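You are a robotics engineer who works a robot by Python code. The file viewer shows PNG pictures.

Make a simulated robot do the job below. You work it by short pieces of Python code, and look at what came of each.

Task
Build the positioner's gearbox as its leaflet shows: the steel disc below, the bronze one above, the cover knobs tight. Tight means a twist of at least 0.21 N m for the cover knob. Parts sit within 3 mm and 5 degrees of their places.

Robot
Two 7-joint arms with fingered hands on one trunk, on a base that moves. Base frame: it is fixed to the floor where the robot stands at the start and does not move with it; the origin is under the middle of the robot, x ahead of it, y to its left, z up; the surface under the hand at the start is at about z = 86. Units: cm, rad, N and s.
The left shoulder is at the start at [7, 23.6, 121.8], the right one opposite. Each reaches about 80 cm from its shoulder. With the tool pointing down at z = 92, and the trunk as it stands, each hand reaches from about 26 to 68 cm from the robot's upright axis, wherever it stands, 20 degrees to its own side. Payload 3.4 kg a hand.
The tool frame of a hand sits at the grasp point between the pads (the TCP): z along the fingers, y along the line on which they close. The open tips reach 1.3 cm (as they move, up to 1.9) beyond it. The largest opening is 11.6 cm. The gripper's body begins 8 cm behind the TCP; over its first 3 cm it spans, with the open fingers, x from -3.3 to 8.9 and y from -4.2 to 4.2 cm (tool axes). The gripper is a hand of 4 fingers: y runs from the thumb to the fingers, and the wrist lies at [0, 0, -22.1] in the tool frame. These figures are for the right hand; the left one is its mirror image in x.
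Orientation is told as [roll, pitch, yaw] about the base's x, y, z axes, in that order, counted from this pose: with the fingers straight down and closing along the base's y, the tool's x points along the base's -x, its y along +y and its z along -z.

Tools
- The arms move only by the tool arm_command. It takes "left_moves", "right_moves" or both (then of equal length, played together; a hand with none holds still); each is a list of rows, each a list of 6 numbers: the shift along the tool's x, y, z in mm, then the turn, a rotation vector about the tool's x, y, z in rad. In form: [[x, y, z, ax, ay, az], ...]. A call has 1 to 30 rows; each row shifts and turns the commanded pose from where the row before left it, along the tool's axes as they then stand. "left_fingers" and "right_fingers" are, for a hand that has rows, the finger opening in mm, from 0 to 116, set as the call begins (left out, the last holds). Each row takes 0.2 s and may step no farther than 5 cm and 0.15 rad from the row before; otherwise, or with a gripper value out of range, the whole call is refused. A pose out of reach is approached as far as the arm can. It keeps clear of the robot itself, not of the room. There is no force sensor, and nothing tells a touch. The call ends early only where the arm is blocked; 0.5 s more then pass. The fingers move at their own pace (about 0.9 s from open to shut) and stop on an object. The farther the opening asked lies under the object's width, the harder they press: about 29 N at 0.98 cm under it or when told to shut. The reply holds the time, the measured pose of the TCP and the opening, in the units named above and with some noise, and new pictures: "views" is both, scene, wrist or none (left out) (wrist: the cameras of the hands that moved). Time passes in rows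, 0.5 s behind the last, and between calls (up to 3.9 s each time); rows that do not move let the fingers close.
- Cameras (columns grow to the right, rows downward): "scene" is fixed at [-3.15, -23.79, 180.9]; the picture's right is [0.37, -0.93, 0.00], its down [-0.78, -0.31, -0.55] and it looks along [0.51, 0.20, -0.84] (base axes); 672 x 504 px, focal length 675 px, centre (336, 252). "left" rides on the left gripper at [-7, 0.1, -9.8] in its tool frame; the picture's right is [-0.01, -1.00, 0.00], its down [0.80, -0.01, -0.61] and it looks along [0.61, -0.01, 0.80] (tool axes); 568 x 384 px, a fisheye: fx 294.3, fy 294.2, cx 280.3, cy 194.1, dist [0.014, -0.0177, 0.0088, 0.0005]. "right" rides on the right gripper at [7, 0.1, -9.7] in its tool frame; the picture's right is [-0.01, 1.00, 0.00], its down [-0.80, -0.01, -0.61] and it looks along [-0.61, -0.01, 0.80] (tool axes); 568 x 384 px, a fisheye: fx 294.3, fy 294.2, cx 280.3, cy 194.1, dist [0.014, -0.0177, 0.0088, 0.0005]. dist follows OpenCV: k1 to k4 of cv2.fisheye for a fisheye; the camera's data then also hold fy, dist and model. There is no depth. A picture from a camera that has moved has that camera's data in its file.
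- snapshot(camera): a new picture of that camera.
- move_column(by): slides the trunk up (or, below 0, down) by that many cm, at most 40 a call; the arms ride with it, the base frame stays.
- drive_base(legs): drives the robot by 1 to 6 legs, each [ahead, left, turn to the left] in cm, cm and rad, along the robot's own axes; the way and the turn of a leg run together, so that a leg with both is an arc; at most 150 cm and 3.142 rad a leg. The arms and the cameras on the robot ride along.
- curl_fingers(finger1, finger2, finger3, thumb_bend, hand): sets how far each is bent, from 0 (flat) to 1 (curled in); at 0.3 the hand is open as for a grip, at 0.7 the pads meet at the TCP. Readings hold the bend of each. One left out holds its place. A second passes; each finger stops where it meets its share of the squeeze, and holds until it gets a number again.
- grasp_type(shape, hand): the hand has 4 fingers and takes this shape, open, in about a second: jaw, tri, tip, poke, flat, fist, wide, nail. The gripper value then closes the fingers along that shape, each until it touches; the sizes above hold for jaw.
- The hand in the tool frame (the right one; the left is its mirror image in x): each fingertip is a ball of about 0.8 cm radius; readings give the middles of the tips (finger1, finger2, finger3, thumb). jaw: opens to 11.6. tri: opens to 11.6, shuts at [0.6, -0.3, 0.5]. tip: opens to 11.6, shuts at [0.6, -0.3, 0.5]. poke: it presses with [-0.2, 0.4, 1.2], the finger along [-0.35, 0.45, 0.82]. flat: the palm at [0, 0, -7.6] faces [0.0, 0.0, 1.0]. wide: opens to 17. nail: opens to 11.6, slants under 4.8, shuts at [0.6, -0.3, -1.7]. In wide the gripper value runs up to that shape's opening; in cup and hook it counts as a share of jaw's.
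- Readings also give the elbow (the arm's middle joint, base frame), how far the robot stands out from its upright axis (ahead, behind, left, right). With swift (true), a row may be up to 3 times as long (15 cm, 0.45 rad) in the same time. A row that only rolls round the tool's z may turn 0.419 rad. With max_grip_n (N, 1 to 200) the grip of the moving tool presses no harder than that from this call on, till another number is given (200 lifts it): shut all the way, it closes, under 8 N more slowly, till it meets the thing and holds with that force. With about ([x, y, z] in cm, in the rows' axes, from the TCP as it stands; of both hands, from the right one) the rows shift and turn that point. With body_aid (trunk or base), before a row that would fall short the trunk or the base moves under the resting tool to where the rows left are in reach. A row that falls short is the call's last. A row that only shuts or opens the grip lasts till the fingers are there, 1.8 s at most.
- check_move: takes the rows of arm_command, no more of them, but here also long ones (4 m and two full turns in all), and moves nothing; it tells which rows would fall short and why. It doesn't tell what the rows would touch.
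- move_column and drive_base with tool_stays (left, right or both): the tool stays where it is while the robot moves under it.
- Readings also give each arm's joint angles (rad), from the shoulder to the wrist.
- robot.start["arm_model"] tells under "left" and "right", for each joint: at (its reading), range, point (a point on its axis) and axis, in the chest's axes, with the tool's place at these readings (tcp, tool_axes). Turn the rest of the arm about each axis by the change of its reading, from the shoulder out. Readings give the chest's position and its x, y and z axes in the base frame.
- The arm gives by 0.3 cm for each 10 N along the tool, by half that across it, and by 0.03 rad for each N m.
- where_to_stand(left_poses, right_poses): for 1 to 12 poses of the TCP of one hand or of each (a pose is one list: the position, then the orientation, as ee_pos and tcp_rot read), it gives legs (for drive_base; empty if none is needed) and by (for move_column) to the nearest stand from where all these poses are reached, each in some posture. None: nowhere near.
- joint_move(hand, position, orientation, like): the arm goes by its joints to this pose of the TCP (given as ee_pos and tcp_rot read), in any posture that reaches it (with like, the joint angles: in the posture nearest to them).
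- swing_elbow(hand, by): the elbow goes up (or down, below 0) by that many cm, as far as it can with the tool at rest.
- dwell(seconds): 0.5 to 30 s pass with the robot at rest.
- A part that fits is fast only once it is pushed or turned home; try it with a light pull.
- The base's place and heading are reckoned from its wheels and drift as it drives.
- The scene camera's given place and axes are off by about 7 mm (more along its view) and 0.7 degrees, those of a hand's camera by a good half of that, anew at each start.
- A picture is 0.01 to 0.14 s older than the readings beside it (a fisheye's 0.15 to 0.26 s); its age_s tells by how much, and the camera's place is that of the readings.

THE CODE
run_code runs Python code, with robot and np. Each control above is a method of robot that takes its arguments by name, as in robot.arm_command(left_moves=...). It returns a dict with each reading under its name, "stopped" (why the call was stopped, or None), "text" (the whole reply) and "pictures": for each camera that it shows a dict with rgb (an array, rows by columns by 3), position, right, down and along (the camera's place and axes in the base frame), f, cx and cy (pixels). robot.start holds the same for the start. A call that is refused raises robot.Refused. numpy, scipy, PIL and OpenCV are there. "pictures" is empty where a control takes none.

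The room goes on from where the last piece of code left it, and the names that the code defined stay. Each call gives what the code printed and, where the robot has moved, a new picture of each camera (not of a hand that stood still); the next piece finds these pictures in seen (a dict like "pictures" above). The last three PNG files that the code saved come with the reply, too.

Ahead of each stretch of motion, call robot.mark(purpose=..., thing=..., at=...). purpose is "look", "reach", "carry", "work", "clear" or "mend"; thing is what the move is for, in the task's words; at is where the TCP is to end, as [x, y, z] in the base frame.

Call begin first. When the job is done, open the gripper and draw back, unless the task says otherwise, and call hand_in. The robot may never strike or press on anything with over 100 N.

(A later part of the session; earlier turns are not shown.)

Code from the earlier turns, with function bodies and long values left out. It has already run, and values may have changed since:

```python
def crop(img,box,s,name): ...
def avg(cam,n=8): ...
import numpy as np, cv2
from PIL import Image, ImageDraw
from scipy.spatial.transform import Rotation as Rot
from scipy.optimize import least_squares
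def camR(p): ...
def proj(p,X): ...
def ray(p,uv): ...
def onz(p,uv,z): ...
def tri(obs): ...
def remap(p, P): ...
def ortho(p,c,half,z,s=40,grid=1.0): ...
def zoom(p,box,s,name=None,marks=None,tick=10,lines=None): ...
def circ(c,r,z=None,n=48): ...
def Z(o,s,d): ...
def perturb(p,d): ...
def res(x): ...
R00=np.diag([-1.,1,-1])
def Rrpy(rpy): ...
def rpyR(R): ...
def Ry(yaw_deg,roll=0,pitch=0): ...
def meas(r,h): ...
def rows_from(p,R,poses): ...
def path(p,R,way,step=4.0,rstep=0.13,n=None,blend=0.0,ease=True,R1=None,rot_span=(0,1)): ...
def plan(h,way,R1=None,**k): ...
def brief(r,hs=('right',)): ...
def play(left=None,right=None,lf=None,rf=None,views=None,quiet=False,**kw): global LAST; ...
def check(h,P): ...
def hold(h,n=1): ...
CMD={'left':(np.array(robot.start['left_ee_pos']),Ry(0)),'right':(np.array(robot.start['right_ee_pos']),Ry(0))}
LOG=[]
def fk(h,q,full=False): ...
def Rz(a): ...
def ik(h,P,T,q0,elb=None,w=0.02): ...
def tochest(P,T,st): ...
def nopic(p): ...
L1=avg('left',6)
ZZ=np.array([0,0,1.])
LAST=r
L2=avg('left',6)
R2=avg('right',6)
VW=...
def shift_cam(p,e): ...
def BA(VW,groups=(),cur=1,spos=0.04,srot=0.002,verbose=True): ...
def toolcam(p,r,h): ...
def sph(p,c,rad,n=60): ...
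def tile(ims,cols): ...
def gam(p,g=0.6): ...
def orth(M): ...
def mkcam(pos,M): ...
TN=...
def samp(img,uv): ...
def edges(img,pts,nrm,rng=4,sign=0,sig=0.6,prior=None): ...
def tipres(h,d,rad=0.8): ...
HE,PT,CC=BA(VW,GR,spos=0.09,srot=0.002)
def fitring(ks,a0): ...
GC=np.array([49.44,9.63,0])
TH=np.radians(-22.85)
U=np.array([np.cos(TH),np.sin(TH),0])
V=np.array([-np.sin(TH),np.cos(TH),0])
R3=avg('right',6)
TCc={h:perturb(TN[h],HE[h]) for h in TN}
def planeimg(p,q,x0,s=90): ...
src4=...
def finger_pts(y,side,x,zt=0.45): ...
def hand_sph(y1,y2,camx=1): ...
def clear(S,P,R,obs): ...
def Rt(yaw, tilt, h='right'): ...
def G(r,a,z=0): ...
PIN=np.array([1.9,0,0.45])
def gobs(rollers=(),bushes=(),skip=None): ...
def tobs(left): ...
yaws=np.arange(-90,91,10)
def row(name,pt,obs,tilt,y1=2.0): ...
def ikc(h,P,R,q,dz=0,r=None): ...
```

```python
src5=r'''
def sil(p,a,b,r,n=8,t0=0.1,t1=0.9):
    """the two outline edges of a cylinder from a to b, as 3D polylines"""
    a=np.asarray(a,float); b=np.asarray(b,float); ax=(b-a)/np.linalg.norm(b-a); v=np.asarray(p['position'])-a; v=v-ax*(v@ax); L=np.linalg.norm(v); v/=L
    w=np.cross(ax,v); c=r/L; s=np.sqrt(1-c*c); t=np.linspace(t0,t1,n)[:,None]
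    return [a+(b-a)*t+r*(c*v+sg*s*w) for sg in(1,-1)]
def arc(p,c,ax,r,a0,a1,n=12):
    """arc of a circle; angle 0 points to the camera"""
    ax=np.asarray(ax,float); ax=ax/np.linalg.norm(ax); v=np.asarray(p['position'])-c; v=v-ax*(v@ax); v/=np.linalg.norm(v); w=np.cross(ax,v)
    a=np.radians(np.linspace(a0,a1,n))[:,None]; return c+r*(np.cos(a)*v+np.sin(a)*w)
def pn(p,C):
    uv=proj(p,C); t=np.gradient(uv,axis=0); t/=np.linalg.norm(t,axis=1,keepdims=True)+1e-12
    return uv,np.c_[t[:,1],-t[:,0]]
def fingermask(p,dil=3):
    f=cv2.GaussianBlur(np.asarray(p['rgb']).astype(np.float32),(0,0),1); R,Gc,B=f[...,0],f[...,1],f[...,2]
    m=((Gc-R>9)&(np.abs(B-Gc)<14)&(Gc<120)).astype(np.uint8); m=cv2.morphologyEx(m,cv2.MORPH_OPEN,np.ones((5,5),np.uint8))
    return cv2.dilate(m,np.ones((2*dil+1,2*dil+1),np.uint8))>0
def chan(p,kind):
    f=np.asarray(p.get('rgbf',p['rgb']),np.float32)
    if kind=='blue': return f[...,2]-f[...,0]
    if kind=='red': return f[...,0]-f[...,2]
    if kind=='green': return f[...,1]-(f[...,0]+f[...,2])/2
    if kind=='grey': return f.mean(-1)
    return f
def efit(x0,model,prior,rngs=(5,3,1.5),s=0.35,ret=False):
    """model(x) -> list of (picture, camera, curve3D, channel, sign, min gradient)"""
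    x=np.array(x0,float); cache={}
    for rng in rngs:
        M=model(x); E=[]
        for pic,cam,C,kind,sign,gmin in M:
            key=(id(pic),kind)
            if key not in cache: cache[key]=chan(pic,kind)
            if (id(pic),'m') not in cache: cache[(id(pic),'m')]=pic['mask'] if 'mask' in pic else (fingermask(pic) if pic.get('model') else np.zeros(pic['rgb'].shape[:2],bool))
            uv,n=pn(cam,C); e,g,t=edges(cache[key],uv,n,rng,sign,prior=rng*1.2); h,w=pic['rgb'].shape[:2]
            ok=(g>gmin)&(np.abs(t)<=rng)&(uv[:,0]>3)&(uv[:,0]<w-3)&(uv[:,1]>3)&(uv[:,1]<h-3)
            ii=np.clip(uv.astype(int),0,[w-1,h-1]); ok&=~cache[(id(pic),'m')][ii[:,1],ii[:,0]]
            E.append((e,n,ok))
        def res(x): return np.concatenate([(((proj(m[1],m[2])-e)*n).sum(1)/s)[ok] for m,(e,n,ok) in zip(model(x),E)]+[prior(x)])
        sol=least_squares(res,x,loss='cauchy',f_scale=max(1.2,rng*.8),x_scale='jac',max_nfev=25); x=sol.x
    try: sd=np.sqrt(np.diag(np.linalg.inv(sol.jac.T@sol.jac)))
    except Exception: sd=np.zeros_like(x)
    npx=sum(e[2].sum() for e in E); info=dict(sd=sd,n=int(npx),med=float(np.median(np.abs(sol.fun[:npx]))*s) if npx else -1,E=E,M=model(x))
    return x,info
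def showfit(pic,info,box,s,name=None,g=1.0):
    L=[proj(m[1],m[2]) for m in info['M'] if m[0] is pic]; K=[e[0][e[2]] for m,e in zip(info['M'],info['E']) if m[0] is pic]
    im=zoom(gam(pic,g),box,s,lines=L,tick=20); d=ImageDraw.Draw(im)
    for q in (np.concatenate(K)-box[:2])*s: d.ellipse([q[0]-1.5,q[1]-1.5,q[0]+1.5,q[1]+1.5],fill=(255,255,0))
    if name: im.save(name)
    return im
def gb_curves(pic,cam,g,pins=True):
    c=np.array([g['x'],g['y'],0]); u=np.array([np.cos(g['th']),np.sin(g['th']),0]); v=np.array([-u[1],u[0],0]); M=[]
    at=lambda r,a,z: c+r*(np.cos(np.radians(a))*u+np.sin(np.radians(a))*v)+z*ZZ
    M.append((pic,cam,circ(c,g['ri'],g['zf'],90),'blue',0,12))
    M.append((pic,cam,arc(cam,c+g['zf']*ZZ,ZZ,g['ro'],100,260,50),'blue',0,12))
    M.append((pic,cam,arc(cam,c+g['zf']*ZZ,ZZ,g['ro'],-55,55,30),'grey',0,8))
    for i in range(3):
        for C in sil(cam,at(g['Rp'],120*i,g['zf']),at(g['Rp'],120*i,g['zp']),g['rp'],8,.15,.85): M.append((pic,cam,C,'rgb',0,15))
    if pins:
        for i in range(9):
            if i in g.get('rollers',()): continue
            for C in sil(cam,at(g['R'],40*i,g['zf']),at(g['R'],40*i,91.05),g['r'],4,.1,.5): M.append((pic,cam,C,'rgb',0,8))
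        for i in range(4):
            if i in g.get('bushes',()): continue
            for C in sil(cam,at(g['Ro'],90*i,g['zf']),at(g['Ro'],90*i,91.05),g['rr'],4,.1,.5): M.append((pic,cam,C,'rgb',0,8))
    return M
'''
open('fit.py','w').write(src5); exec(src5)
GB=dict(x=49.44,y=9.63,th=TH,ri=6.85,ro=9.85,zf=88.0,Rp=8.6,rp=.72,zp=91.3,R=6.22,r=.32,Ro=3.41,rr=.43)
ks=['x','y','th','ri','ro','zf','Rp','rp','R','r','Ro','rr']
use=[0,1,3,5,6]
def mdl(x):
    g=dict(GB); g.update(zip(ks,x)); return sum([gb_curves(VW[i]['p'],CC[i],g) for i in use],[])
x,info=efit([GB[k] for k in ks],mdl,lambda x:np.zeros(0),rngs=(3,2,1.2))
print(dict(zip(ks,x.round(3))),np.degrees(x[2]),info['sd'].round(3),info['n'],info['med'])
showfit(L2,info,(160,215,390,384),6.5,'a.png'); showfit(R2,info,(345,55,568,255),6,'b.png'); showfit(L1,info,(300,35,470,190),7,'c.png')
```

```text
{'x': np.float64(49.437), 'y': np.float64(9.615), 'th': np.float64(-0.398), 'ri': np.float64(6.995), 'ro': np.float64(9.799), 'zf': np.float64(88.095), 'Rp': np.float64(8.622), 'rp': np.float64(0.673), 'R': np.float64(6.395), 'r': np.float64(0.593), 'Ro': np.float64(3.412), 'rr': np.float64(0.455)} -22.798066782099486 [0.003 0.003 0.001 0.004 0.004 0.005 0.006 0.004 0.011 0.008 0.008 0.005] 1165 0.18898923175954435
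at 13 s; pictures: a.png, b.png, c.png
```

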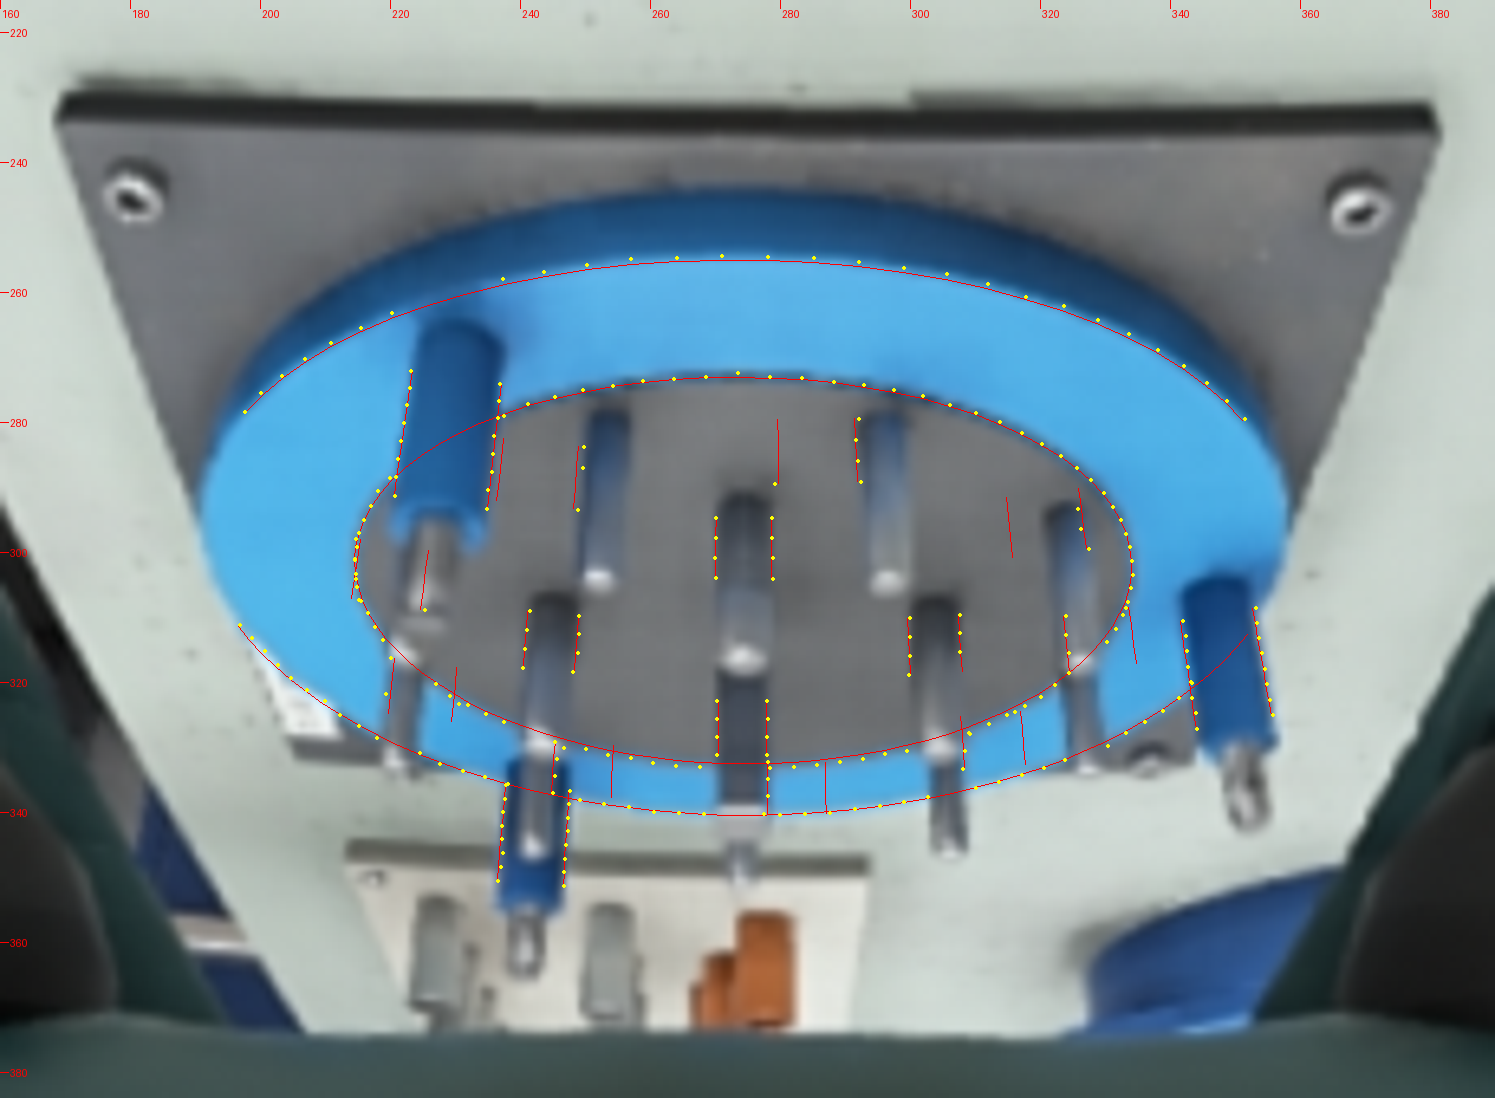

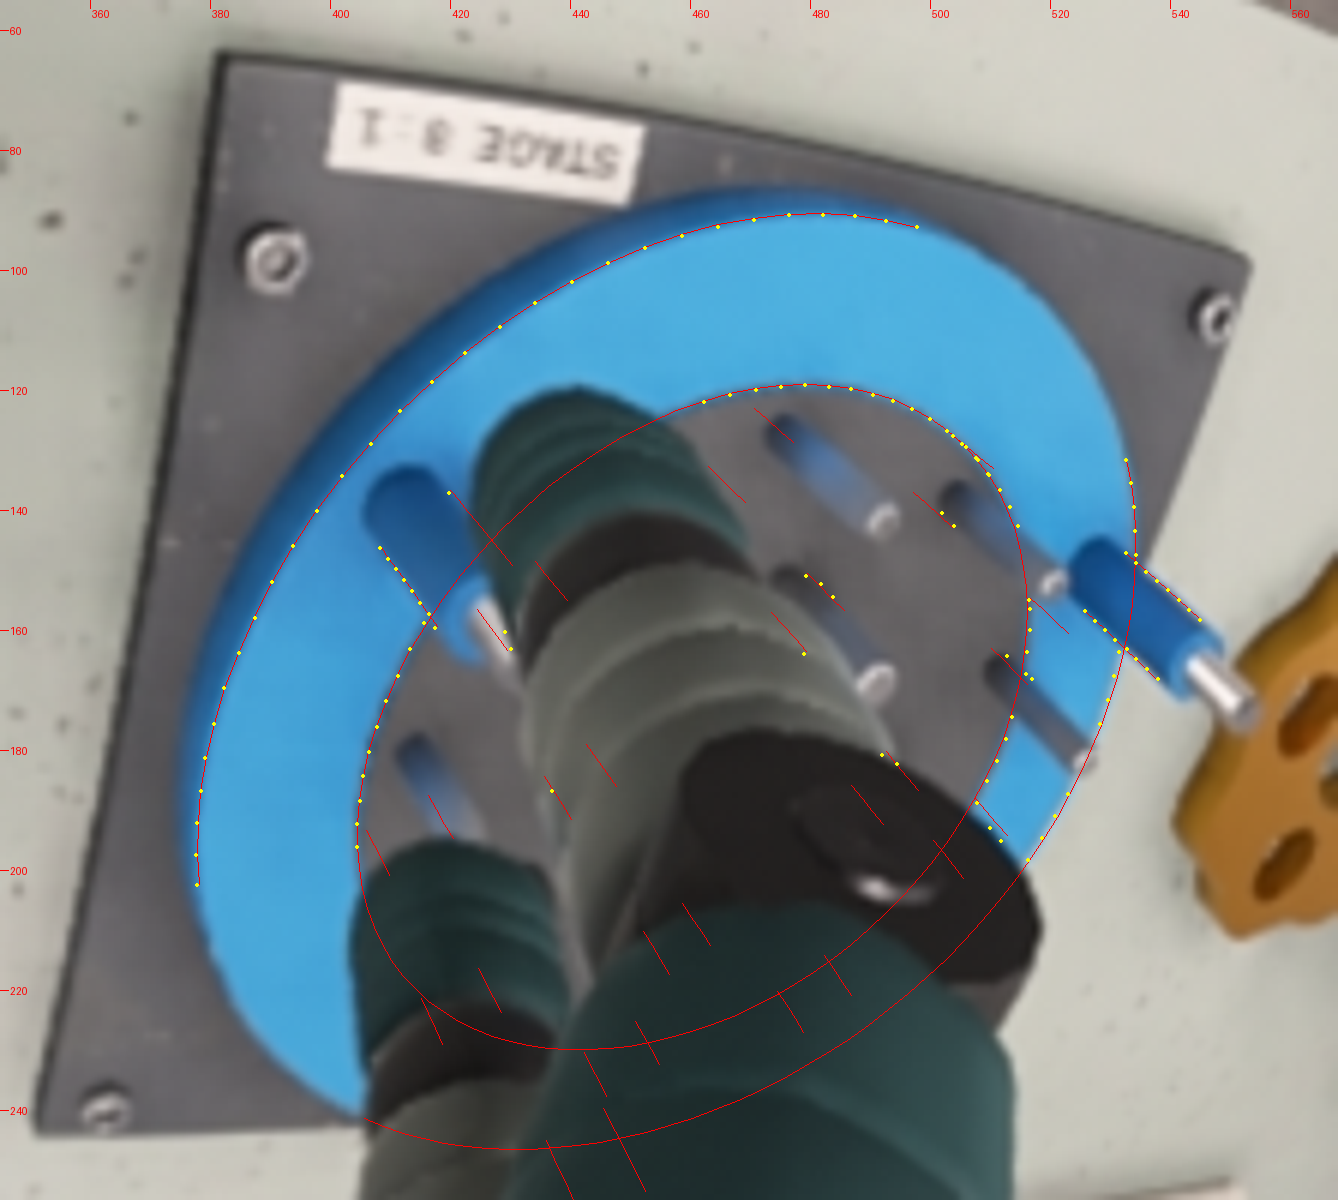

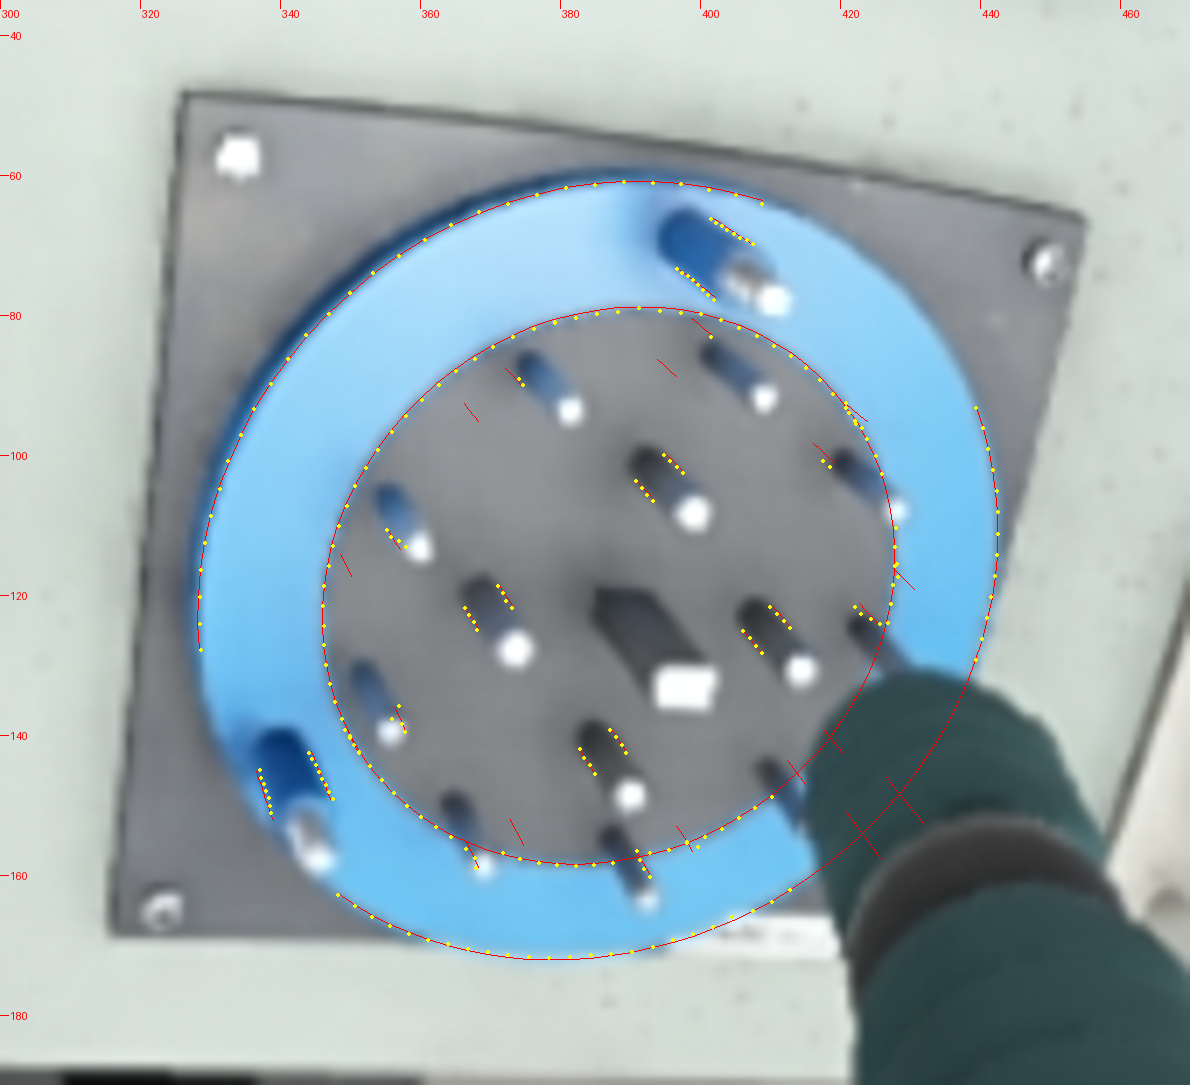

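```python
src5=src5.replace("at(g['R'],40*i,","at(g['R'],40*i-10,"); exec(src5)
x,info=efit([GB[k] for k in ks],mdl,lambda x:np.zeros(0),rngs=(3,2,1.2))
print(dict(zip(ks,x.round(3))),np.degrees(x[2]),info['sd'].round(3),info['n'],info['med'])
GB.update(zip(ks,x)); showfit(L2,info,(160,215,390,384),6.5,'a.png')
GC=np.array([GB['x'],GB['y'],0]); TH=GB['th']; U=np.array([np.cos(TH),np.sin(TH),0]); V=np.array([-np.sin(TH),np.cos(TH),0]); TD=np.degrees(TH)
def gobs(rollers=(),bushes=(),skip=None):
    o=[]
    for i in range(9):
        if skip!=('P',i): o.append([*G(6.21,40*i-10)[:2],.7 if i in rollers else .33,91.3 if i in rollers else 91.1])
    for i in range(4):
        if skip!=('O',i): o.append([*G(3.4,90*i)[:2],.78 if i in bushes else .45,91.3 if i in bushes else 91.1])
    for i in range(3): o+= [[*G(8.6,120*i)[:2],.7,91.4],[*G(8.6,120*i)[:2],.35,92.8]]
    o+=[[*G(.35,90)[:2],.55,92.5],[*G(.35,270)[:2],.55,92.5]]
    return o
yaws=np.arange(-60,121,10); print(' '*6,' '.join('%5d'%y for y in yaws))
for i in range(9): row('P%d'%i,G(6.21,40*i-10,91.3-.55+.4),gobs(range(9),skip=('P',i)),36,1.85)
for i in range(9): row('P%d b'%i,G(6.21,40*i-10,91.3-.55+.4),gobs((),skip=('P',i)),36,1.85)
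for i in range(4): row('O%d'%i,G(3.4,90*i,91.3-.55+.4),gobs(range(9),range(4),skip=('O',i)),40,1.9)
```

```text
{'x': np.float64(49.437), 'y': np.float64(9.617), 'th': np.float64(-0.397), 'ri': np.float64(6.994), 'ro': np.float64(9.799), 'zf': np.float64(88.095), 'Rp': np.float64(8.62), 'rp': np.float64(0.673), 'R': np.float64(6.216), 'r': np.float64(0.35), 'Ro': np.float64(3.412), 'rr': np.float64(0.455)} -22.755334650015143 [0.003 0.003 0.001 0.004 0.004 0.005 0.006 0.004 0.005 0.004 0.008 0.006] 1315 0.17322725868389283
         -60   -50   -40   -30   -20   -10     0    10    20    30    40    50    60    70    80    90   100   110   120
P0     -0.75 -0.44 -0.16  0.14  0.12 -0.01 -0.14 -0.20 -0.10 -0.16 -0.20 -0.26 -0.37 -0.32 -0.11 -0.25 -0.55 -0.76 -1.00
P1      0.32  0.41  0.26  0.15  0.09  0.01  0.28  0.29  0.12  0.13  0.12 -0.07 -0.63 -0.72 -0.33  0.25  0.31  0.55  0.27
P2      0.31  0.04 -0.12 -0.14 -0.08  0.15  0.16  0.30  0.71  0.92  0.57  0.29  0.12  0.13  0.12  0.29  0.40  0.09 -0.10
P3      0.57  0.29  0.12  0.13  0.31  0.60  0.27 -0.09 -0.54 -0.94 -1.16 -0.87 -0.75 -0.44 -0.16  0.14  0.12 -0.01 -0.14
P4      0.12 -0.23 -0.69 -0.69 -0.20  0.29  0.12  0.13  0.31  0.24  0.04  0.04  0.27  0.41  0.31  0.29  0.09  0.01  0.28
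P5     -0.20  0.05  0.31  0.13  0.12  0.29  0.57  0.92  0.57  0.29  0.12  0.13  0.31  0.60  0.41  0.13 -0.11 -0.32 -0.37
P6      0.02  0.24  0.05 -0.25 -0.55 -0.76 -1.00 -1.21 -0.83 -0.39  0.02  0.38  0.57  0.29  0.12  0.13  0.31  0.55  0.27
P7     -0.63 -0.72 -0.33 -0.04 -0.29 -0.42 -0.40 -0.23 -0.00  0.27  0.31  0.13  0.12 -0.23 -0.69 -0.69 -0.20  0.29  0.12
P8      0.12  0.13  0.12  0.29  0.57  0.73  0.80  0.35  0.20  0.39  0.63  0.44  0.41  0.55  0.31  0.13  0.12  0.29  0.57
P0 b   -0.75 -0.44 -0.16  0.14  0.16 -0.01 -0.14 -0.20 -0.10 -0.16 -0.20 -0.26 -0.37 -0.32 -0.11 -0.25 -0.55 -0.76 -1.00
P1 b    0.32  0.41  0.26  0.15  0.09  0.01  0.28  0.57  0.52  0.53  0.52 -0.07 -0.63 -0.72 -0.33  0.25  0.31  0.55  0.27
P2 b    0.33  0.04 -0.12 -0.14 -0.08  0.15  0.16  0.30  0.71  1.33  0.85  0.53  0.52  0.53  0.52  0.69  0.40  0.09 -0.10
P3 b    0.74  0.69  0.52  0.53  0.67  0.63  0.27 -0.09 -0.54 -0.94 -1.16 -0.87 -0.75 -0.44 -0.16  0.14  0.16 -0.01 -0.14
P4 b    0.39 -0.23 -0.69 -0.69 -0.20  0.41  0.52  0.53  0.51  0.24  0.04  0.04  0.27  0.41  0.31  0.29  0.09  0.01  0.28
P5 b   -0.20  0.05  0.31  0.53  0.52  0.69  0.99  1.33  0.99  0.69  0.52  0.53  0.67  0.72  0.41  0.13 -0.11 -0.32 -0.37
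P6 b    0.02  0.24  0.05 -0.25 -0.55 -0.76 -1.00 -1.21 -0.83 -0.39  0.02  0.38  0.74  0.69  0.52  0.53  0.67  0.55  0.27
P7 b   -0.63 -0.72 -0.33 -0.04 -0.29 -0.42 -0.40 -0.23 -0.00  0.27  0.58  0.53  0.39 -0.23 -0.69 -0.69 -0.20  0.41  0.52
P8 b    0.52  0.53  0.52  0.69  0.83  0.73  0.80  0.35  0.20  0.39  0.63  0.44  0.41  0.55  0.67  0.53  0.52  0.69  0.99
O0     -1.10 -0.78 -0.27 -0.11  0.20  0.51  0.82  0.54  0.34  0.31 -0.26 -0.78 -1.10 -1.07 -1.10 -0.81 -0.33 -0.47 -0.42
O1     -0.41 -0.51 -0.46 -0.23  0.06 -0.29 -0.72 -1.20 -1.26 -1.02 -0.49 -0.29  0.02  0.32  0.54  0.88  0.54  0.32  0.02
O2     -0.68 -0.62 -0.39 -0.14  0.18  0.29 -0.00 -0.19 -0.29 -0.21  0.03  0.30  0.30 -0.04 -0.33 -0.81 -1.10 -1.07 -1.10
O3      0.03  0.03 -0.49 -1.02 -1.26 -1.20 -0.72 -0.68 -0.65 -0.38 -0.15  0.18  0.29  0.26  0.05  0.02  0.02 -0.13  0.23
at 13 s; pictures: a.png
```

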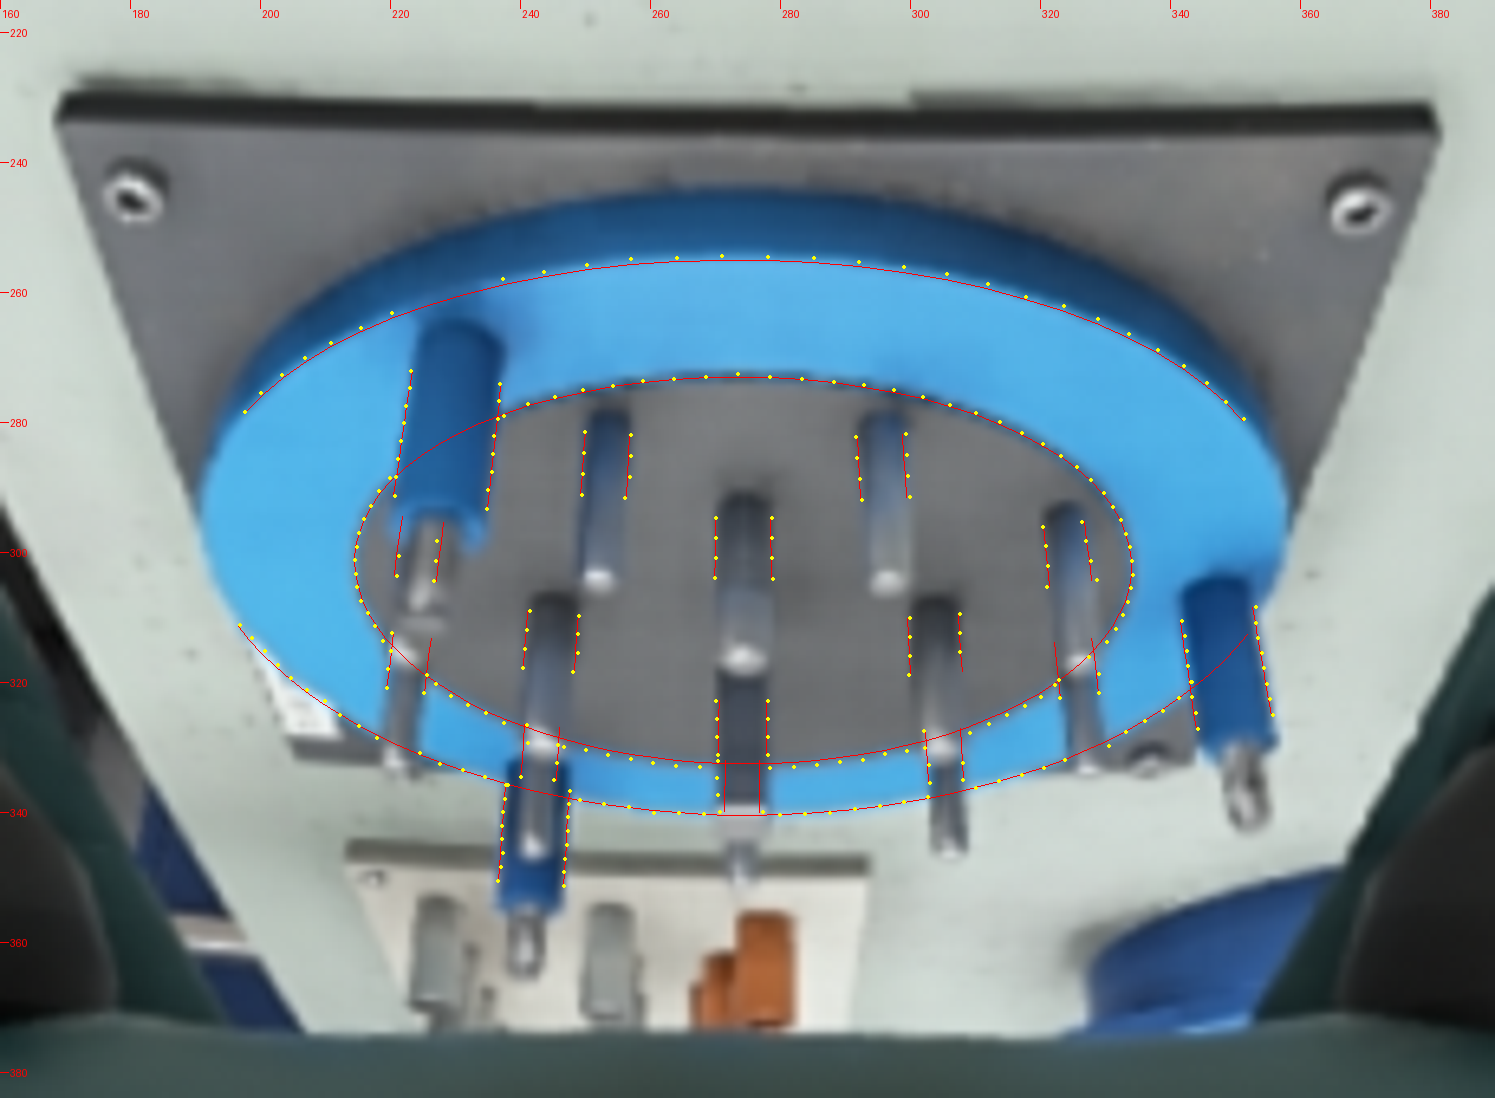

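```python
src6=r'''
def planp(h,tp,way,R1=None,start=None,**k):
    """like plan, but the way is that of the tool point tp"""
    p,R=start or CMD[h]; k.setdefault('step',3.6); k.setdefault('rstep',0.12)
    return [(q-Q@tp,Q) for q,Q in path(p+R@tp,R,way,R1=R1,**k)]
def tpos(h,tp): return CMD[h][0]+CMD[h][1]@tp
def minclear(P,obs,y1,y2,camx=1): S=hand_sph(y1,y2,camx); return round(min(clear(S,q,Q,obs) for q,Q in P),2)
def handcam(h,P=None,R=None):
    if P is None: P,R=CMD[h]
    q=dict(TCc[h]); q['position']=P+R@q['position']
    for k in('right','down','along'): q[k]=R@q[k]
    return q
'''
exec(src6)
TRAY=['A0','A1','A2','A3','A4','B0','B1','B2','B3','U0','U1','U2','U3']
DEP=0.55
a=PT['A0']; R=Rt(60,36)
P=planp('right',PIN,[a+(1.6-DEP)*ZZ+0.1*ZZ],R)
print(len(P),minclear(P,tobs(TRAY)+gobs(),2.2,2.2),check('right',P+planp('right',PIN,[a-DEP*ZZ],start=P[-1])))
robot.mark(purpose='reach',thing='steel roller',at=list(a-DEP*ZZ-R@PIN))
r=play(right=P+[P[-1]],rf=22,views='wrist')
```

```text
12 1.06 every row is in reach
right fingertips at the last pose, as now bent (base frame): [[33.0, -3.3, 89.3], [35.5, -1.4, 91.6], [38.5, -5.4, 91.6], [36.0, -7.2, 89.3]]
right t=16.4 pos [35.71 -4.49 92.59] rpy [ -0.52 -36.21  37.53] err [ 0.17 -0.04  0.09] [-0.2  -0.42 -0.02] w 2.11 stopped None
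   tips [[1.88, 1.91, 0.54], [-1.94, 1.94, 0.47], [-1.93, -1.87, 0.56], [1.96, -1.86, 0.53]] q [1.098, 1.417, -1.518, 2.313, 1.316, -0.707, -1.717]
at 16 s; pictures: scene, right
```

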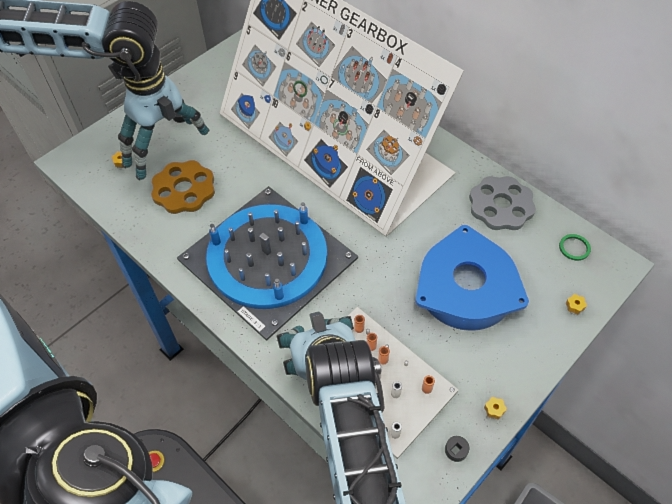

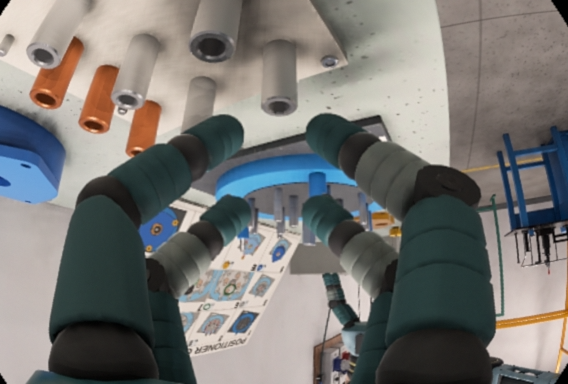

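```python
R4=avg('right',4)
def cyl_curves(pic,cam,top,bot,r,rb=None,toprim=True,sides=(0.15,0.9),botarc=True,kind='rgb',g=5):
    ax=top-bot; M=[(pic,cam,C,kind,0,g) for C in sil(cam,bot,top,r,10,*sides)]
    if botarc: M.append((pic,cam,arc(cam,bot,ax,r,-60,60,10),kind,0,g))
    if toprim: M.append((pic,cam,arc(cam,top,ax,r,120,240,10),kind,0,g))
    if rb: M.append((pic,cam,arc(cam,top,ax,rb,0,345,20),kind,0,g))
    return M
def wshift(cam,d,c=None):
    """camera moved by a world shift d[:3] and turned by d[3:] about the point c"""
    Q=Rot.from_rotvec(d[3:6]).as_matrix(); q=dict(cam); c=cam['position'] if c is None else c
    q['position']=Q@(cam['position']-c)+c+d[:3]
    for k in('right','down','along'): q[k]=Q@cam[k]
    return q
cam0=handcam('right'); pp=tpos('right',PIN)
def mdl(x):
    cam=wshift(cam0,x[:6],pp); M=[]
    for k in('A0','A1','B1','B2'): M+=cyl_curves(R4,cam,PT[k],PT[k]-x[8]*ZZ,x[6],x[7])
    for k in('U1','U2'): M+=cyl_curves(R4,cam,PT[k],PT[k]-x[11]*ZZ,x[9],x[10])
    return M
x,info=efit([0,0,0,0,0,0,.68,.42,3.15,.78,.52,3.15],mdl,lambda x:np.r_[x[:3]/.2,x[3:6]/.01],rngs=(4,2.5,1.5))
print(x.round(3),info['sd'].round(3),info['n'],info['med'])
showfit(R4,info,(20,0,350,165),5,'a.png')
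cam=wshift(cam0,x[:6],pp)
zoom(R4,(180,20,380,260),5,'b.png',lines=[sph(TCc['right'],t,.74) for t in [[1.9,1.9,.5],[-1.9,1.9,.5],[-1.9,-1.9,.5],[1.9,-1.9,.5]]]+[proj(m[1],m[2]) for m in gb_curves(R4,cam,GB)])
```

```text
[ 0.037 -0.101 -0.057 -0.012 -0.012 -0.005  0.63   0.532  3.154  0.716  0.646  3.134] [0.011 0.007 0.01  0.002 0.002 0.001 0.004 0.004 0.012 0.006 0.008 0.015] 233 0.3698975807813233
at 16 s; pictures: a.png, b.png
```

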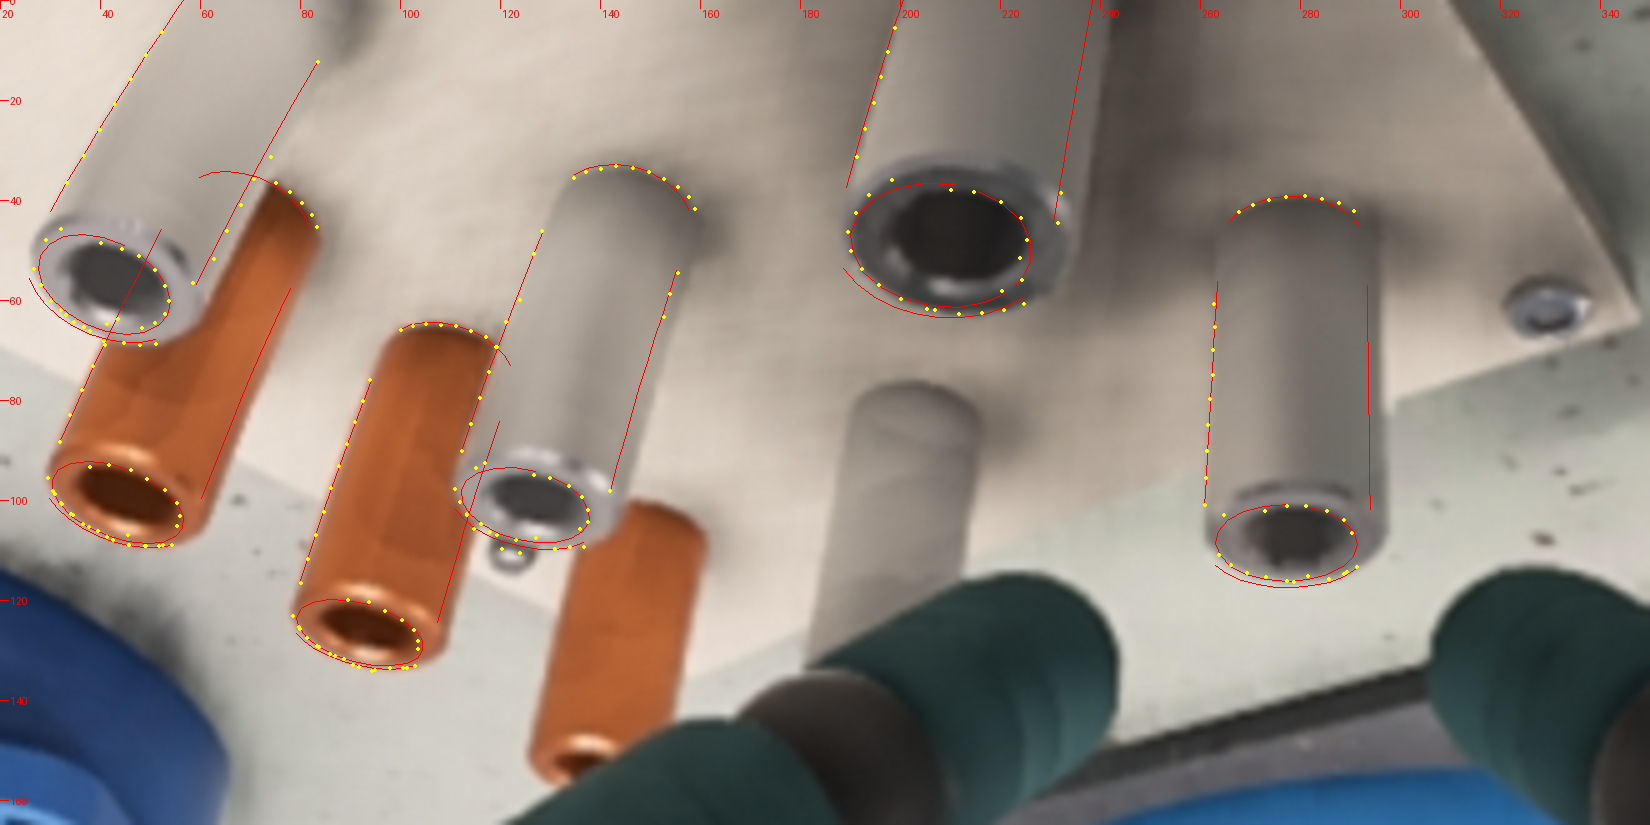

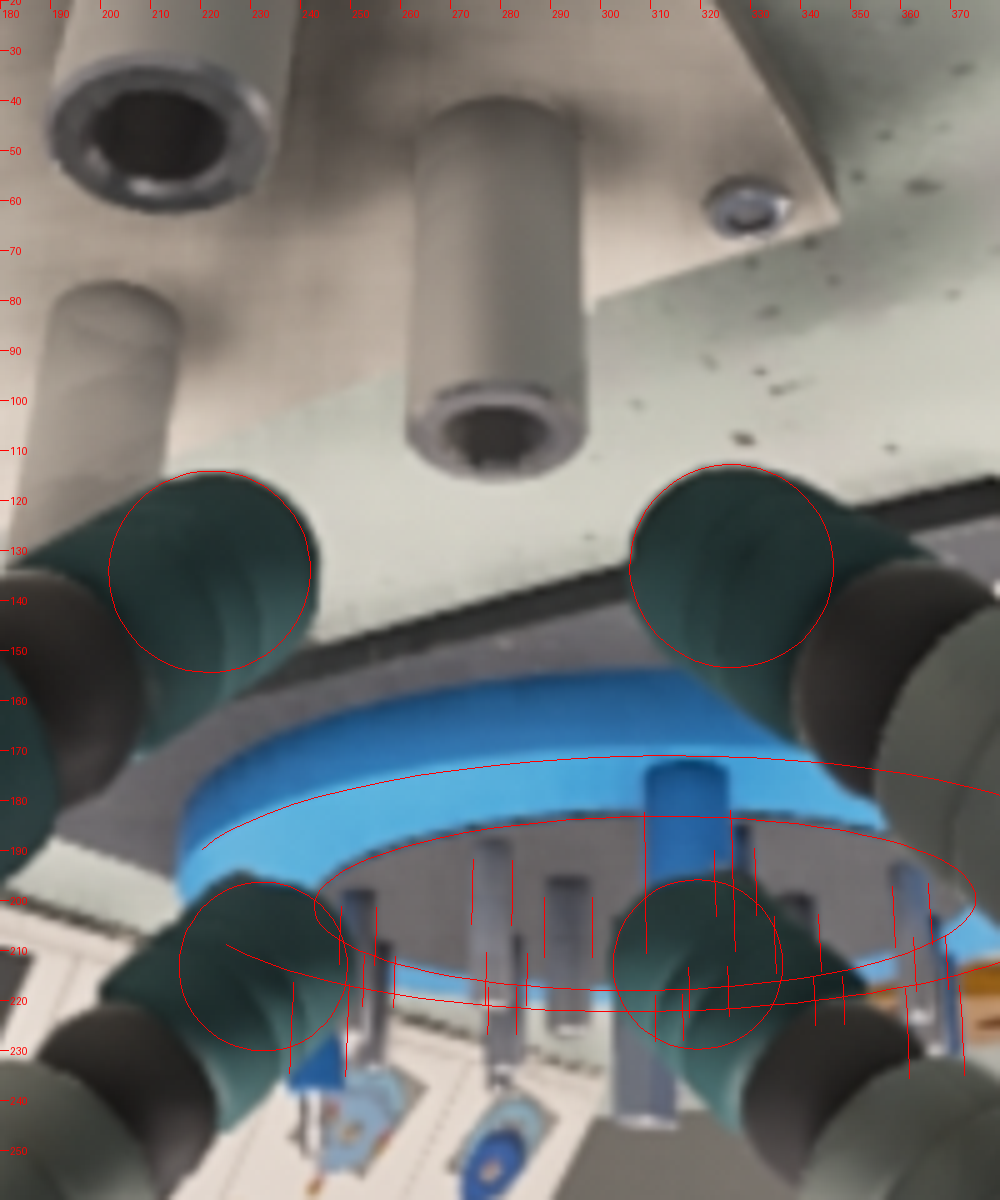

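```python
oR4={k:np.array(v) for k,v in dict(A0=(279.4,106.3),A1=(211,46.6),B1=(127.5,99.7),B2=(42.3,55.6),U1=(92.6,124.8),U2=(45.3,99.3),tsNL=(329.3,62),SH=(309,244)).items()}
def pnp(cam0,o,pp,sp=.2,sr=.01,s=.4):
    f=lambda x:np.r_[((proj(wshift(cam0,x,pp),np.array([PT[k] for k in o]))-np.array(list(o.values())))/s).ravel(),x[:3]/sp,x[3:]/sr]
    so=least_squares(f,np.zeros(6),loss='soft_l1'); print('pnp',so.x.round(4),(so.fun[:-6]*s).round(1)); return so.x
d=pnp(cam0,oR4,pp)
def mdl(x):
    cam=wshift(cam0,x[:6],pp); M=[]
    for k in('A0','A1','B1','B2'): M+=cyl_curves(R4,cam,PT[k],PT[k]-x[8]*ZZ,x[6],x[7])
    for k in('U1','U2'): M+=cyl_curves(R4,cam,PT[k],PT[k]-x[11]*ZZ,x[9],x[10])
    return M+gb_curves(R4,cam,GB)
x,info=efit(np.r_[d,.69,.39,3.15,.79,.5,3.15],mdl,lambda x:np.r_[x[:3]/.2,x[3:6]/.01],rngs=(1.5,1.2))
print(x.round(3),info['sd'].round(3),info['n'],info['med'])
showfit(R4,info,(20,0,380,255),4.5,'a.png')
Pm,Rm=meas(LAST,'right'); print('reading pinch - cmd',(Pm+Rm@PIN-pp).round(2), np.degrees(x[3:6]).round(2))
def fkw(r,h):
    A=np.array(r['chest axes']).T; P,T=fk(h,r[h+'_joint angles']); return A@P+r['chest position'],A@T
for r in [robot.start]+LOG[1:]:
    P,T=fkw(r,'right'); Pm,Rm=meas(r,'right'); print((P-Pm).round(2),np.degrees(Rot.from_matrix(T@Rm.T).as_rotvec()).round(2),r['chest position'],r['robot x, y, heading'],r['left_ee_pos'])
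```

```text
pnp [ 0.0574 -0.1691  0.0734 -0.005  -0.0066  0.0001] [-0.6  0.1  0.2  0.4 -0.7 -0.3  0.5 -0.5  0.4  0.7 -0.7  0.1  0.1 -0.4  0.1 -0. ]
[ 0.036 -0.203  0.088 -0.005 -0.005 -0.     0.699  0.393  3.243  0.778  0.486  3.022] [0.004 0.002 0.005 0.    0.001 0.    0.002 0.003 0.018 0.003 0.006 0.01 ] 422 0.22238733153531035
reading pinch - cmd [ 0.18 -0.05  0.09] [-0.28 -0.27 -0.01]
[-0.38  0.15 -0.01] [-0.05 -0.05  0.  ] [0.26, -0.12, 121.83] [0.11, -0.24, 0.003] [56.62, 17.41, 119.86]
[-0.22  0.18  0.06] [-0.14 -0.09 -0.02] [5.28, 26.31, 121.75] [7.52, 27.29, -0.385] [58.5, 31.29, 96.35]
[-0.18  0.17  0.14] [ 0.   -0.22 -0.04] [5.36, 26.18, 121.9] [7.53, 27.3, -0.386] [58.5, 31.27, 96.35]
at 16 s; pictures: a.png
```

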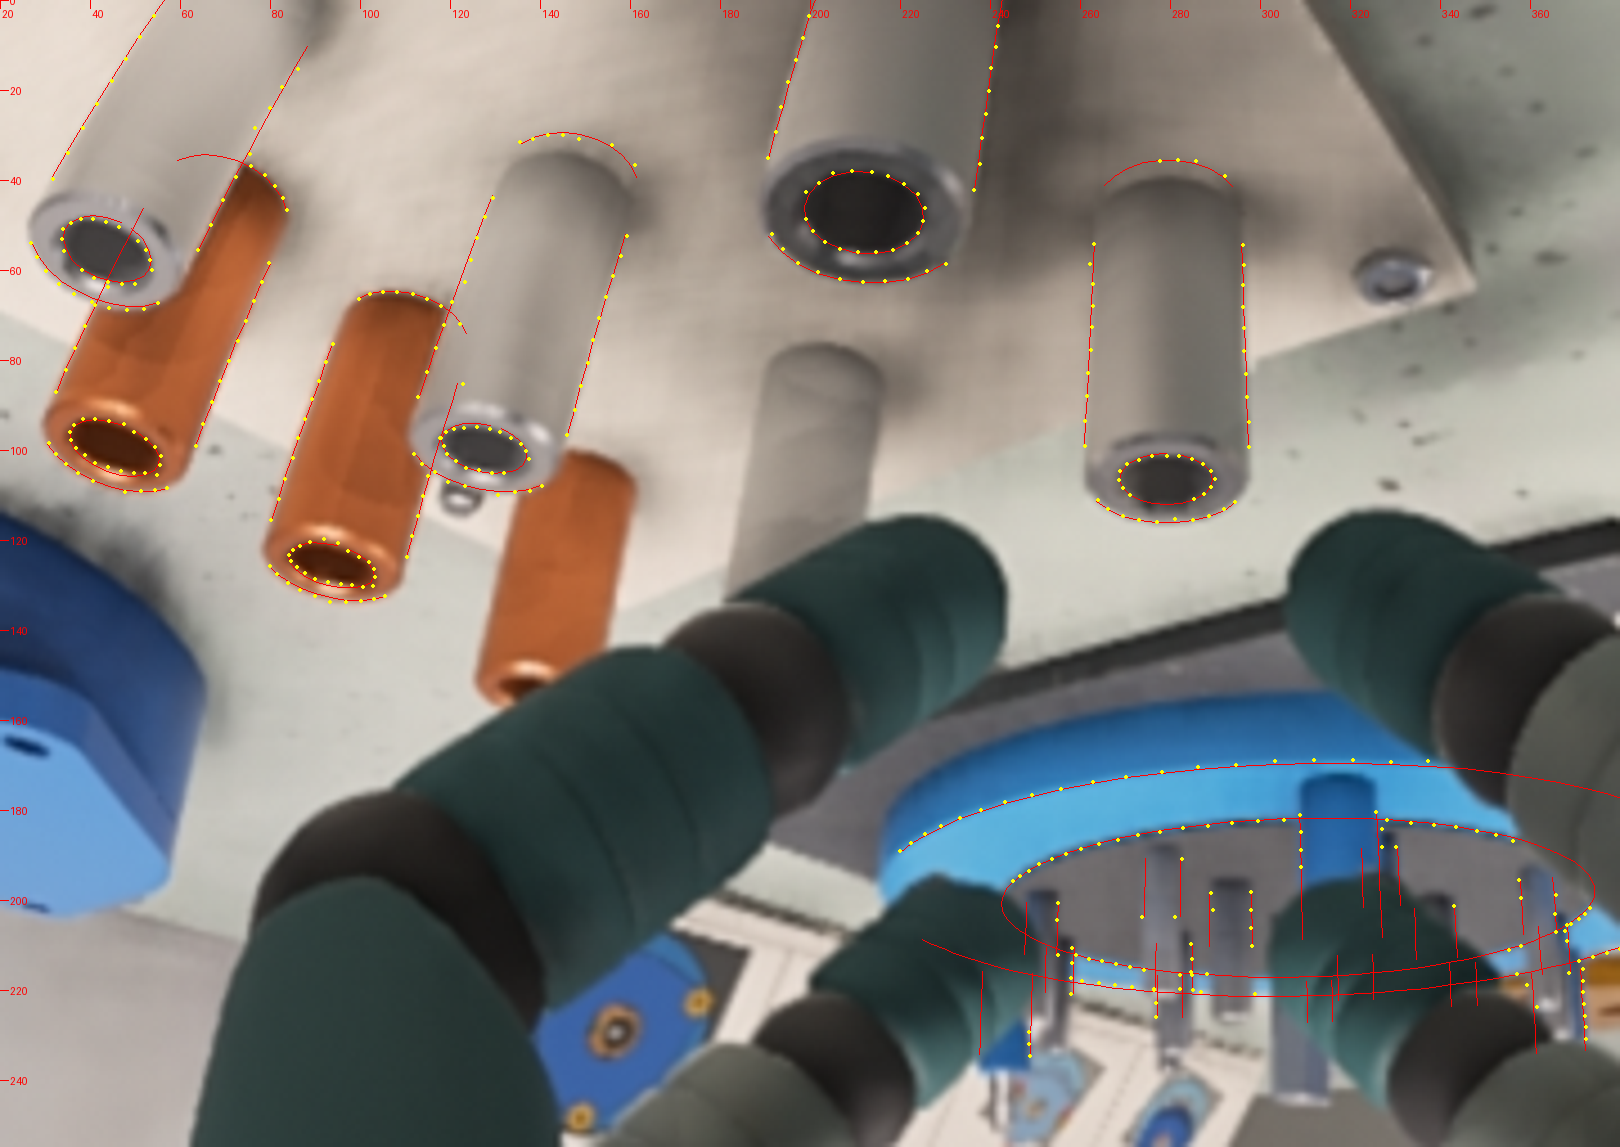

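```python
def tool_from_cam(h,cam):
    R=camR(cam).T@camR(TCc[h]); return np.asarray(cam['position'])-R@TCc[h]['position'],R
def cmp(h,pic,cam,r=None,cmd=None):
    Pf,Rf=tool_from_cam(h,cam); Pg,Rg=tool_from_cam(h,perturb(pic,HE[h]))
    s='fit '+str(Pf.round(2))+' picpose-fit '+str((Pg-Pf).round(2))+str(np.degrees(Rot.from_matrix(orth(Rg@Rf.T)).as_rotvec()).round(2))
    if r is not None:
        Pm,Rm=meas(r,h); s+=' reading-fit '+str((Pm-Pf).round(2))+str(np.degrees(Rot.from_matrix(orth(Rm@Rf.T)).as_rotvec()).round(2))
    if cmd is not None: s+=' cmd-fit '+str((cmd[0]-Pf).round(2))+str(np.degrees(Rot.from_matrix(orth(cmd[1]@Rf.T)).as_rotvec()).round(2))
    print(s)
cmp('right',R4,wshift(cam0,x[:6],pp),LAST,CMD['right'])
cmp('right',R2,CC[6],None,(np.array([34.3,-4.8,101.]),Ry(-22.4)))
def mdl3(x):
    cam=wshift(cam3,x[:6],p3); M=[]
    for k in('A0','B0','A2','A3','A4'): M+=cyl_curves(R3,cam,PT[k],PT[k]-3.02*ZZ,.7,.39)
    for k in('U0',): M+=cyl_curves(R3,cam,PT[k],PT[k]-3.02*ZZ,.78,.486)
    return M+gb_curves(R3,cam,GB)
p3=PT['A0']+0.6*U+0.3*V; p3[2]=93.5; cam3=handcam('right',p3,Ry(-22.85))
x3,info=efit(np.zeros(6),mdl3,lambda x:np.r_[x[:3]/.2,x[3:6]/.01],rngs=(3,2,1.2)); print(x3.round(3),info['med'])
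cmp('right',R3,wshift(cam3,x3,p3),LOG[1],(p3,Ry(-22.85)))
showfit(R3,info,(20,60,568,300),3,'a.png')
print([ (r['left_joint angles'],r['chest axes'][2]) for r in LOG])
```

```text
fit [35.57 -4.64 92.58] picpose-fit [0.04 0.18 0.05][ 0.21 -0.22 -0.11] reading-fit [0.14 0.15 0.01][ 0.08 -0.15 -0.01] cmd-fit [-0.03  0.2  -0.09][0.28 0.27 0.01]
fit [ 34.16  -4.84 101.09] picpose-fit [0.04 0.03 0.03][ 0.03 -0.06 -0.05] cmd-fit [ 0.14  0.04 -0.09][ 0.16 -0.18 -0.2 ]
[-0.096 -0.085  0.099 -0.002 -0.002  0.004] 0.207491328156763
fit [35.1  -5.26 93.6 ] picpose-fit [0.07 0.01 0.16][ 0.2  -0.25 -0.14] reading-fit [ 0.1   0.23 -0.04][ 0.27 -0.11  0.03] cmd-fit [ 0.1   0.09 -0.1 ][ 0.13  0.13 -0.24]
[([1.524, 0.979, -1.649, 1.792, -1.602, 1.463, 0.812], [-0.0174, -0.0067, 0.9998]), ([1.525, 0.979, -1.648, 1.792, -1.602, 1.464, 0.812], [-0.0175, -0.0066, 0.9998]), ([1.525, 0.979, -1.648, 1.791, -1.602, 1.464, 0.812], [-0.0178, -0.0067, 0.9998])]
at 16 s; pictures: a.png
```

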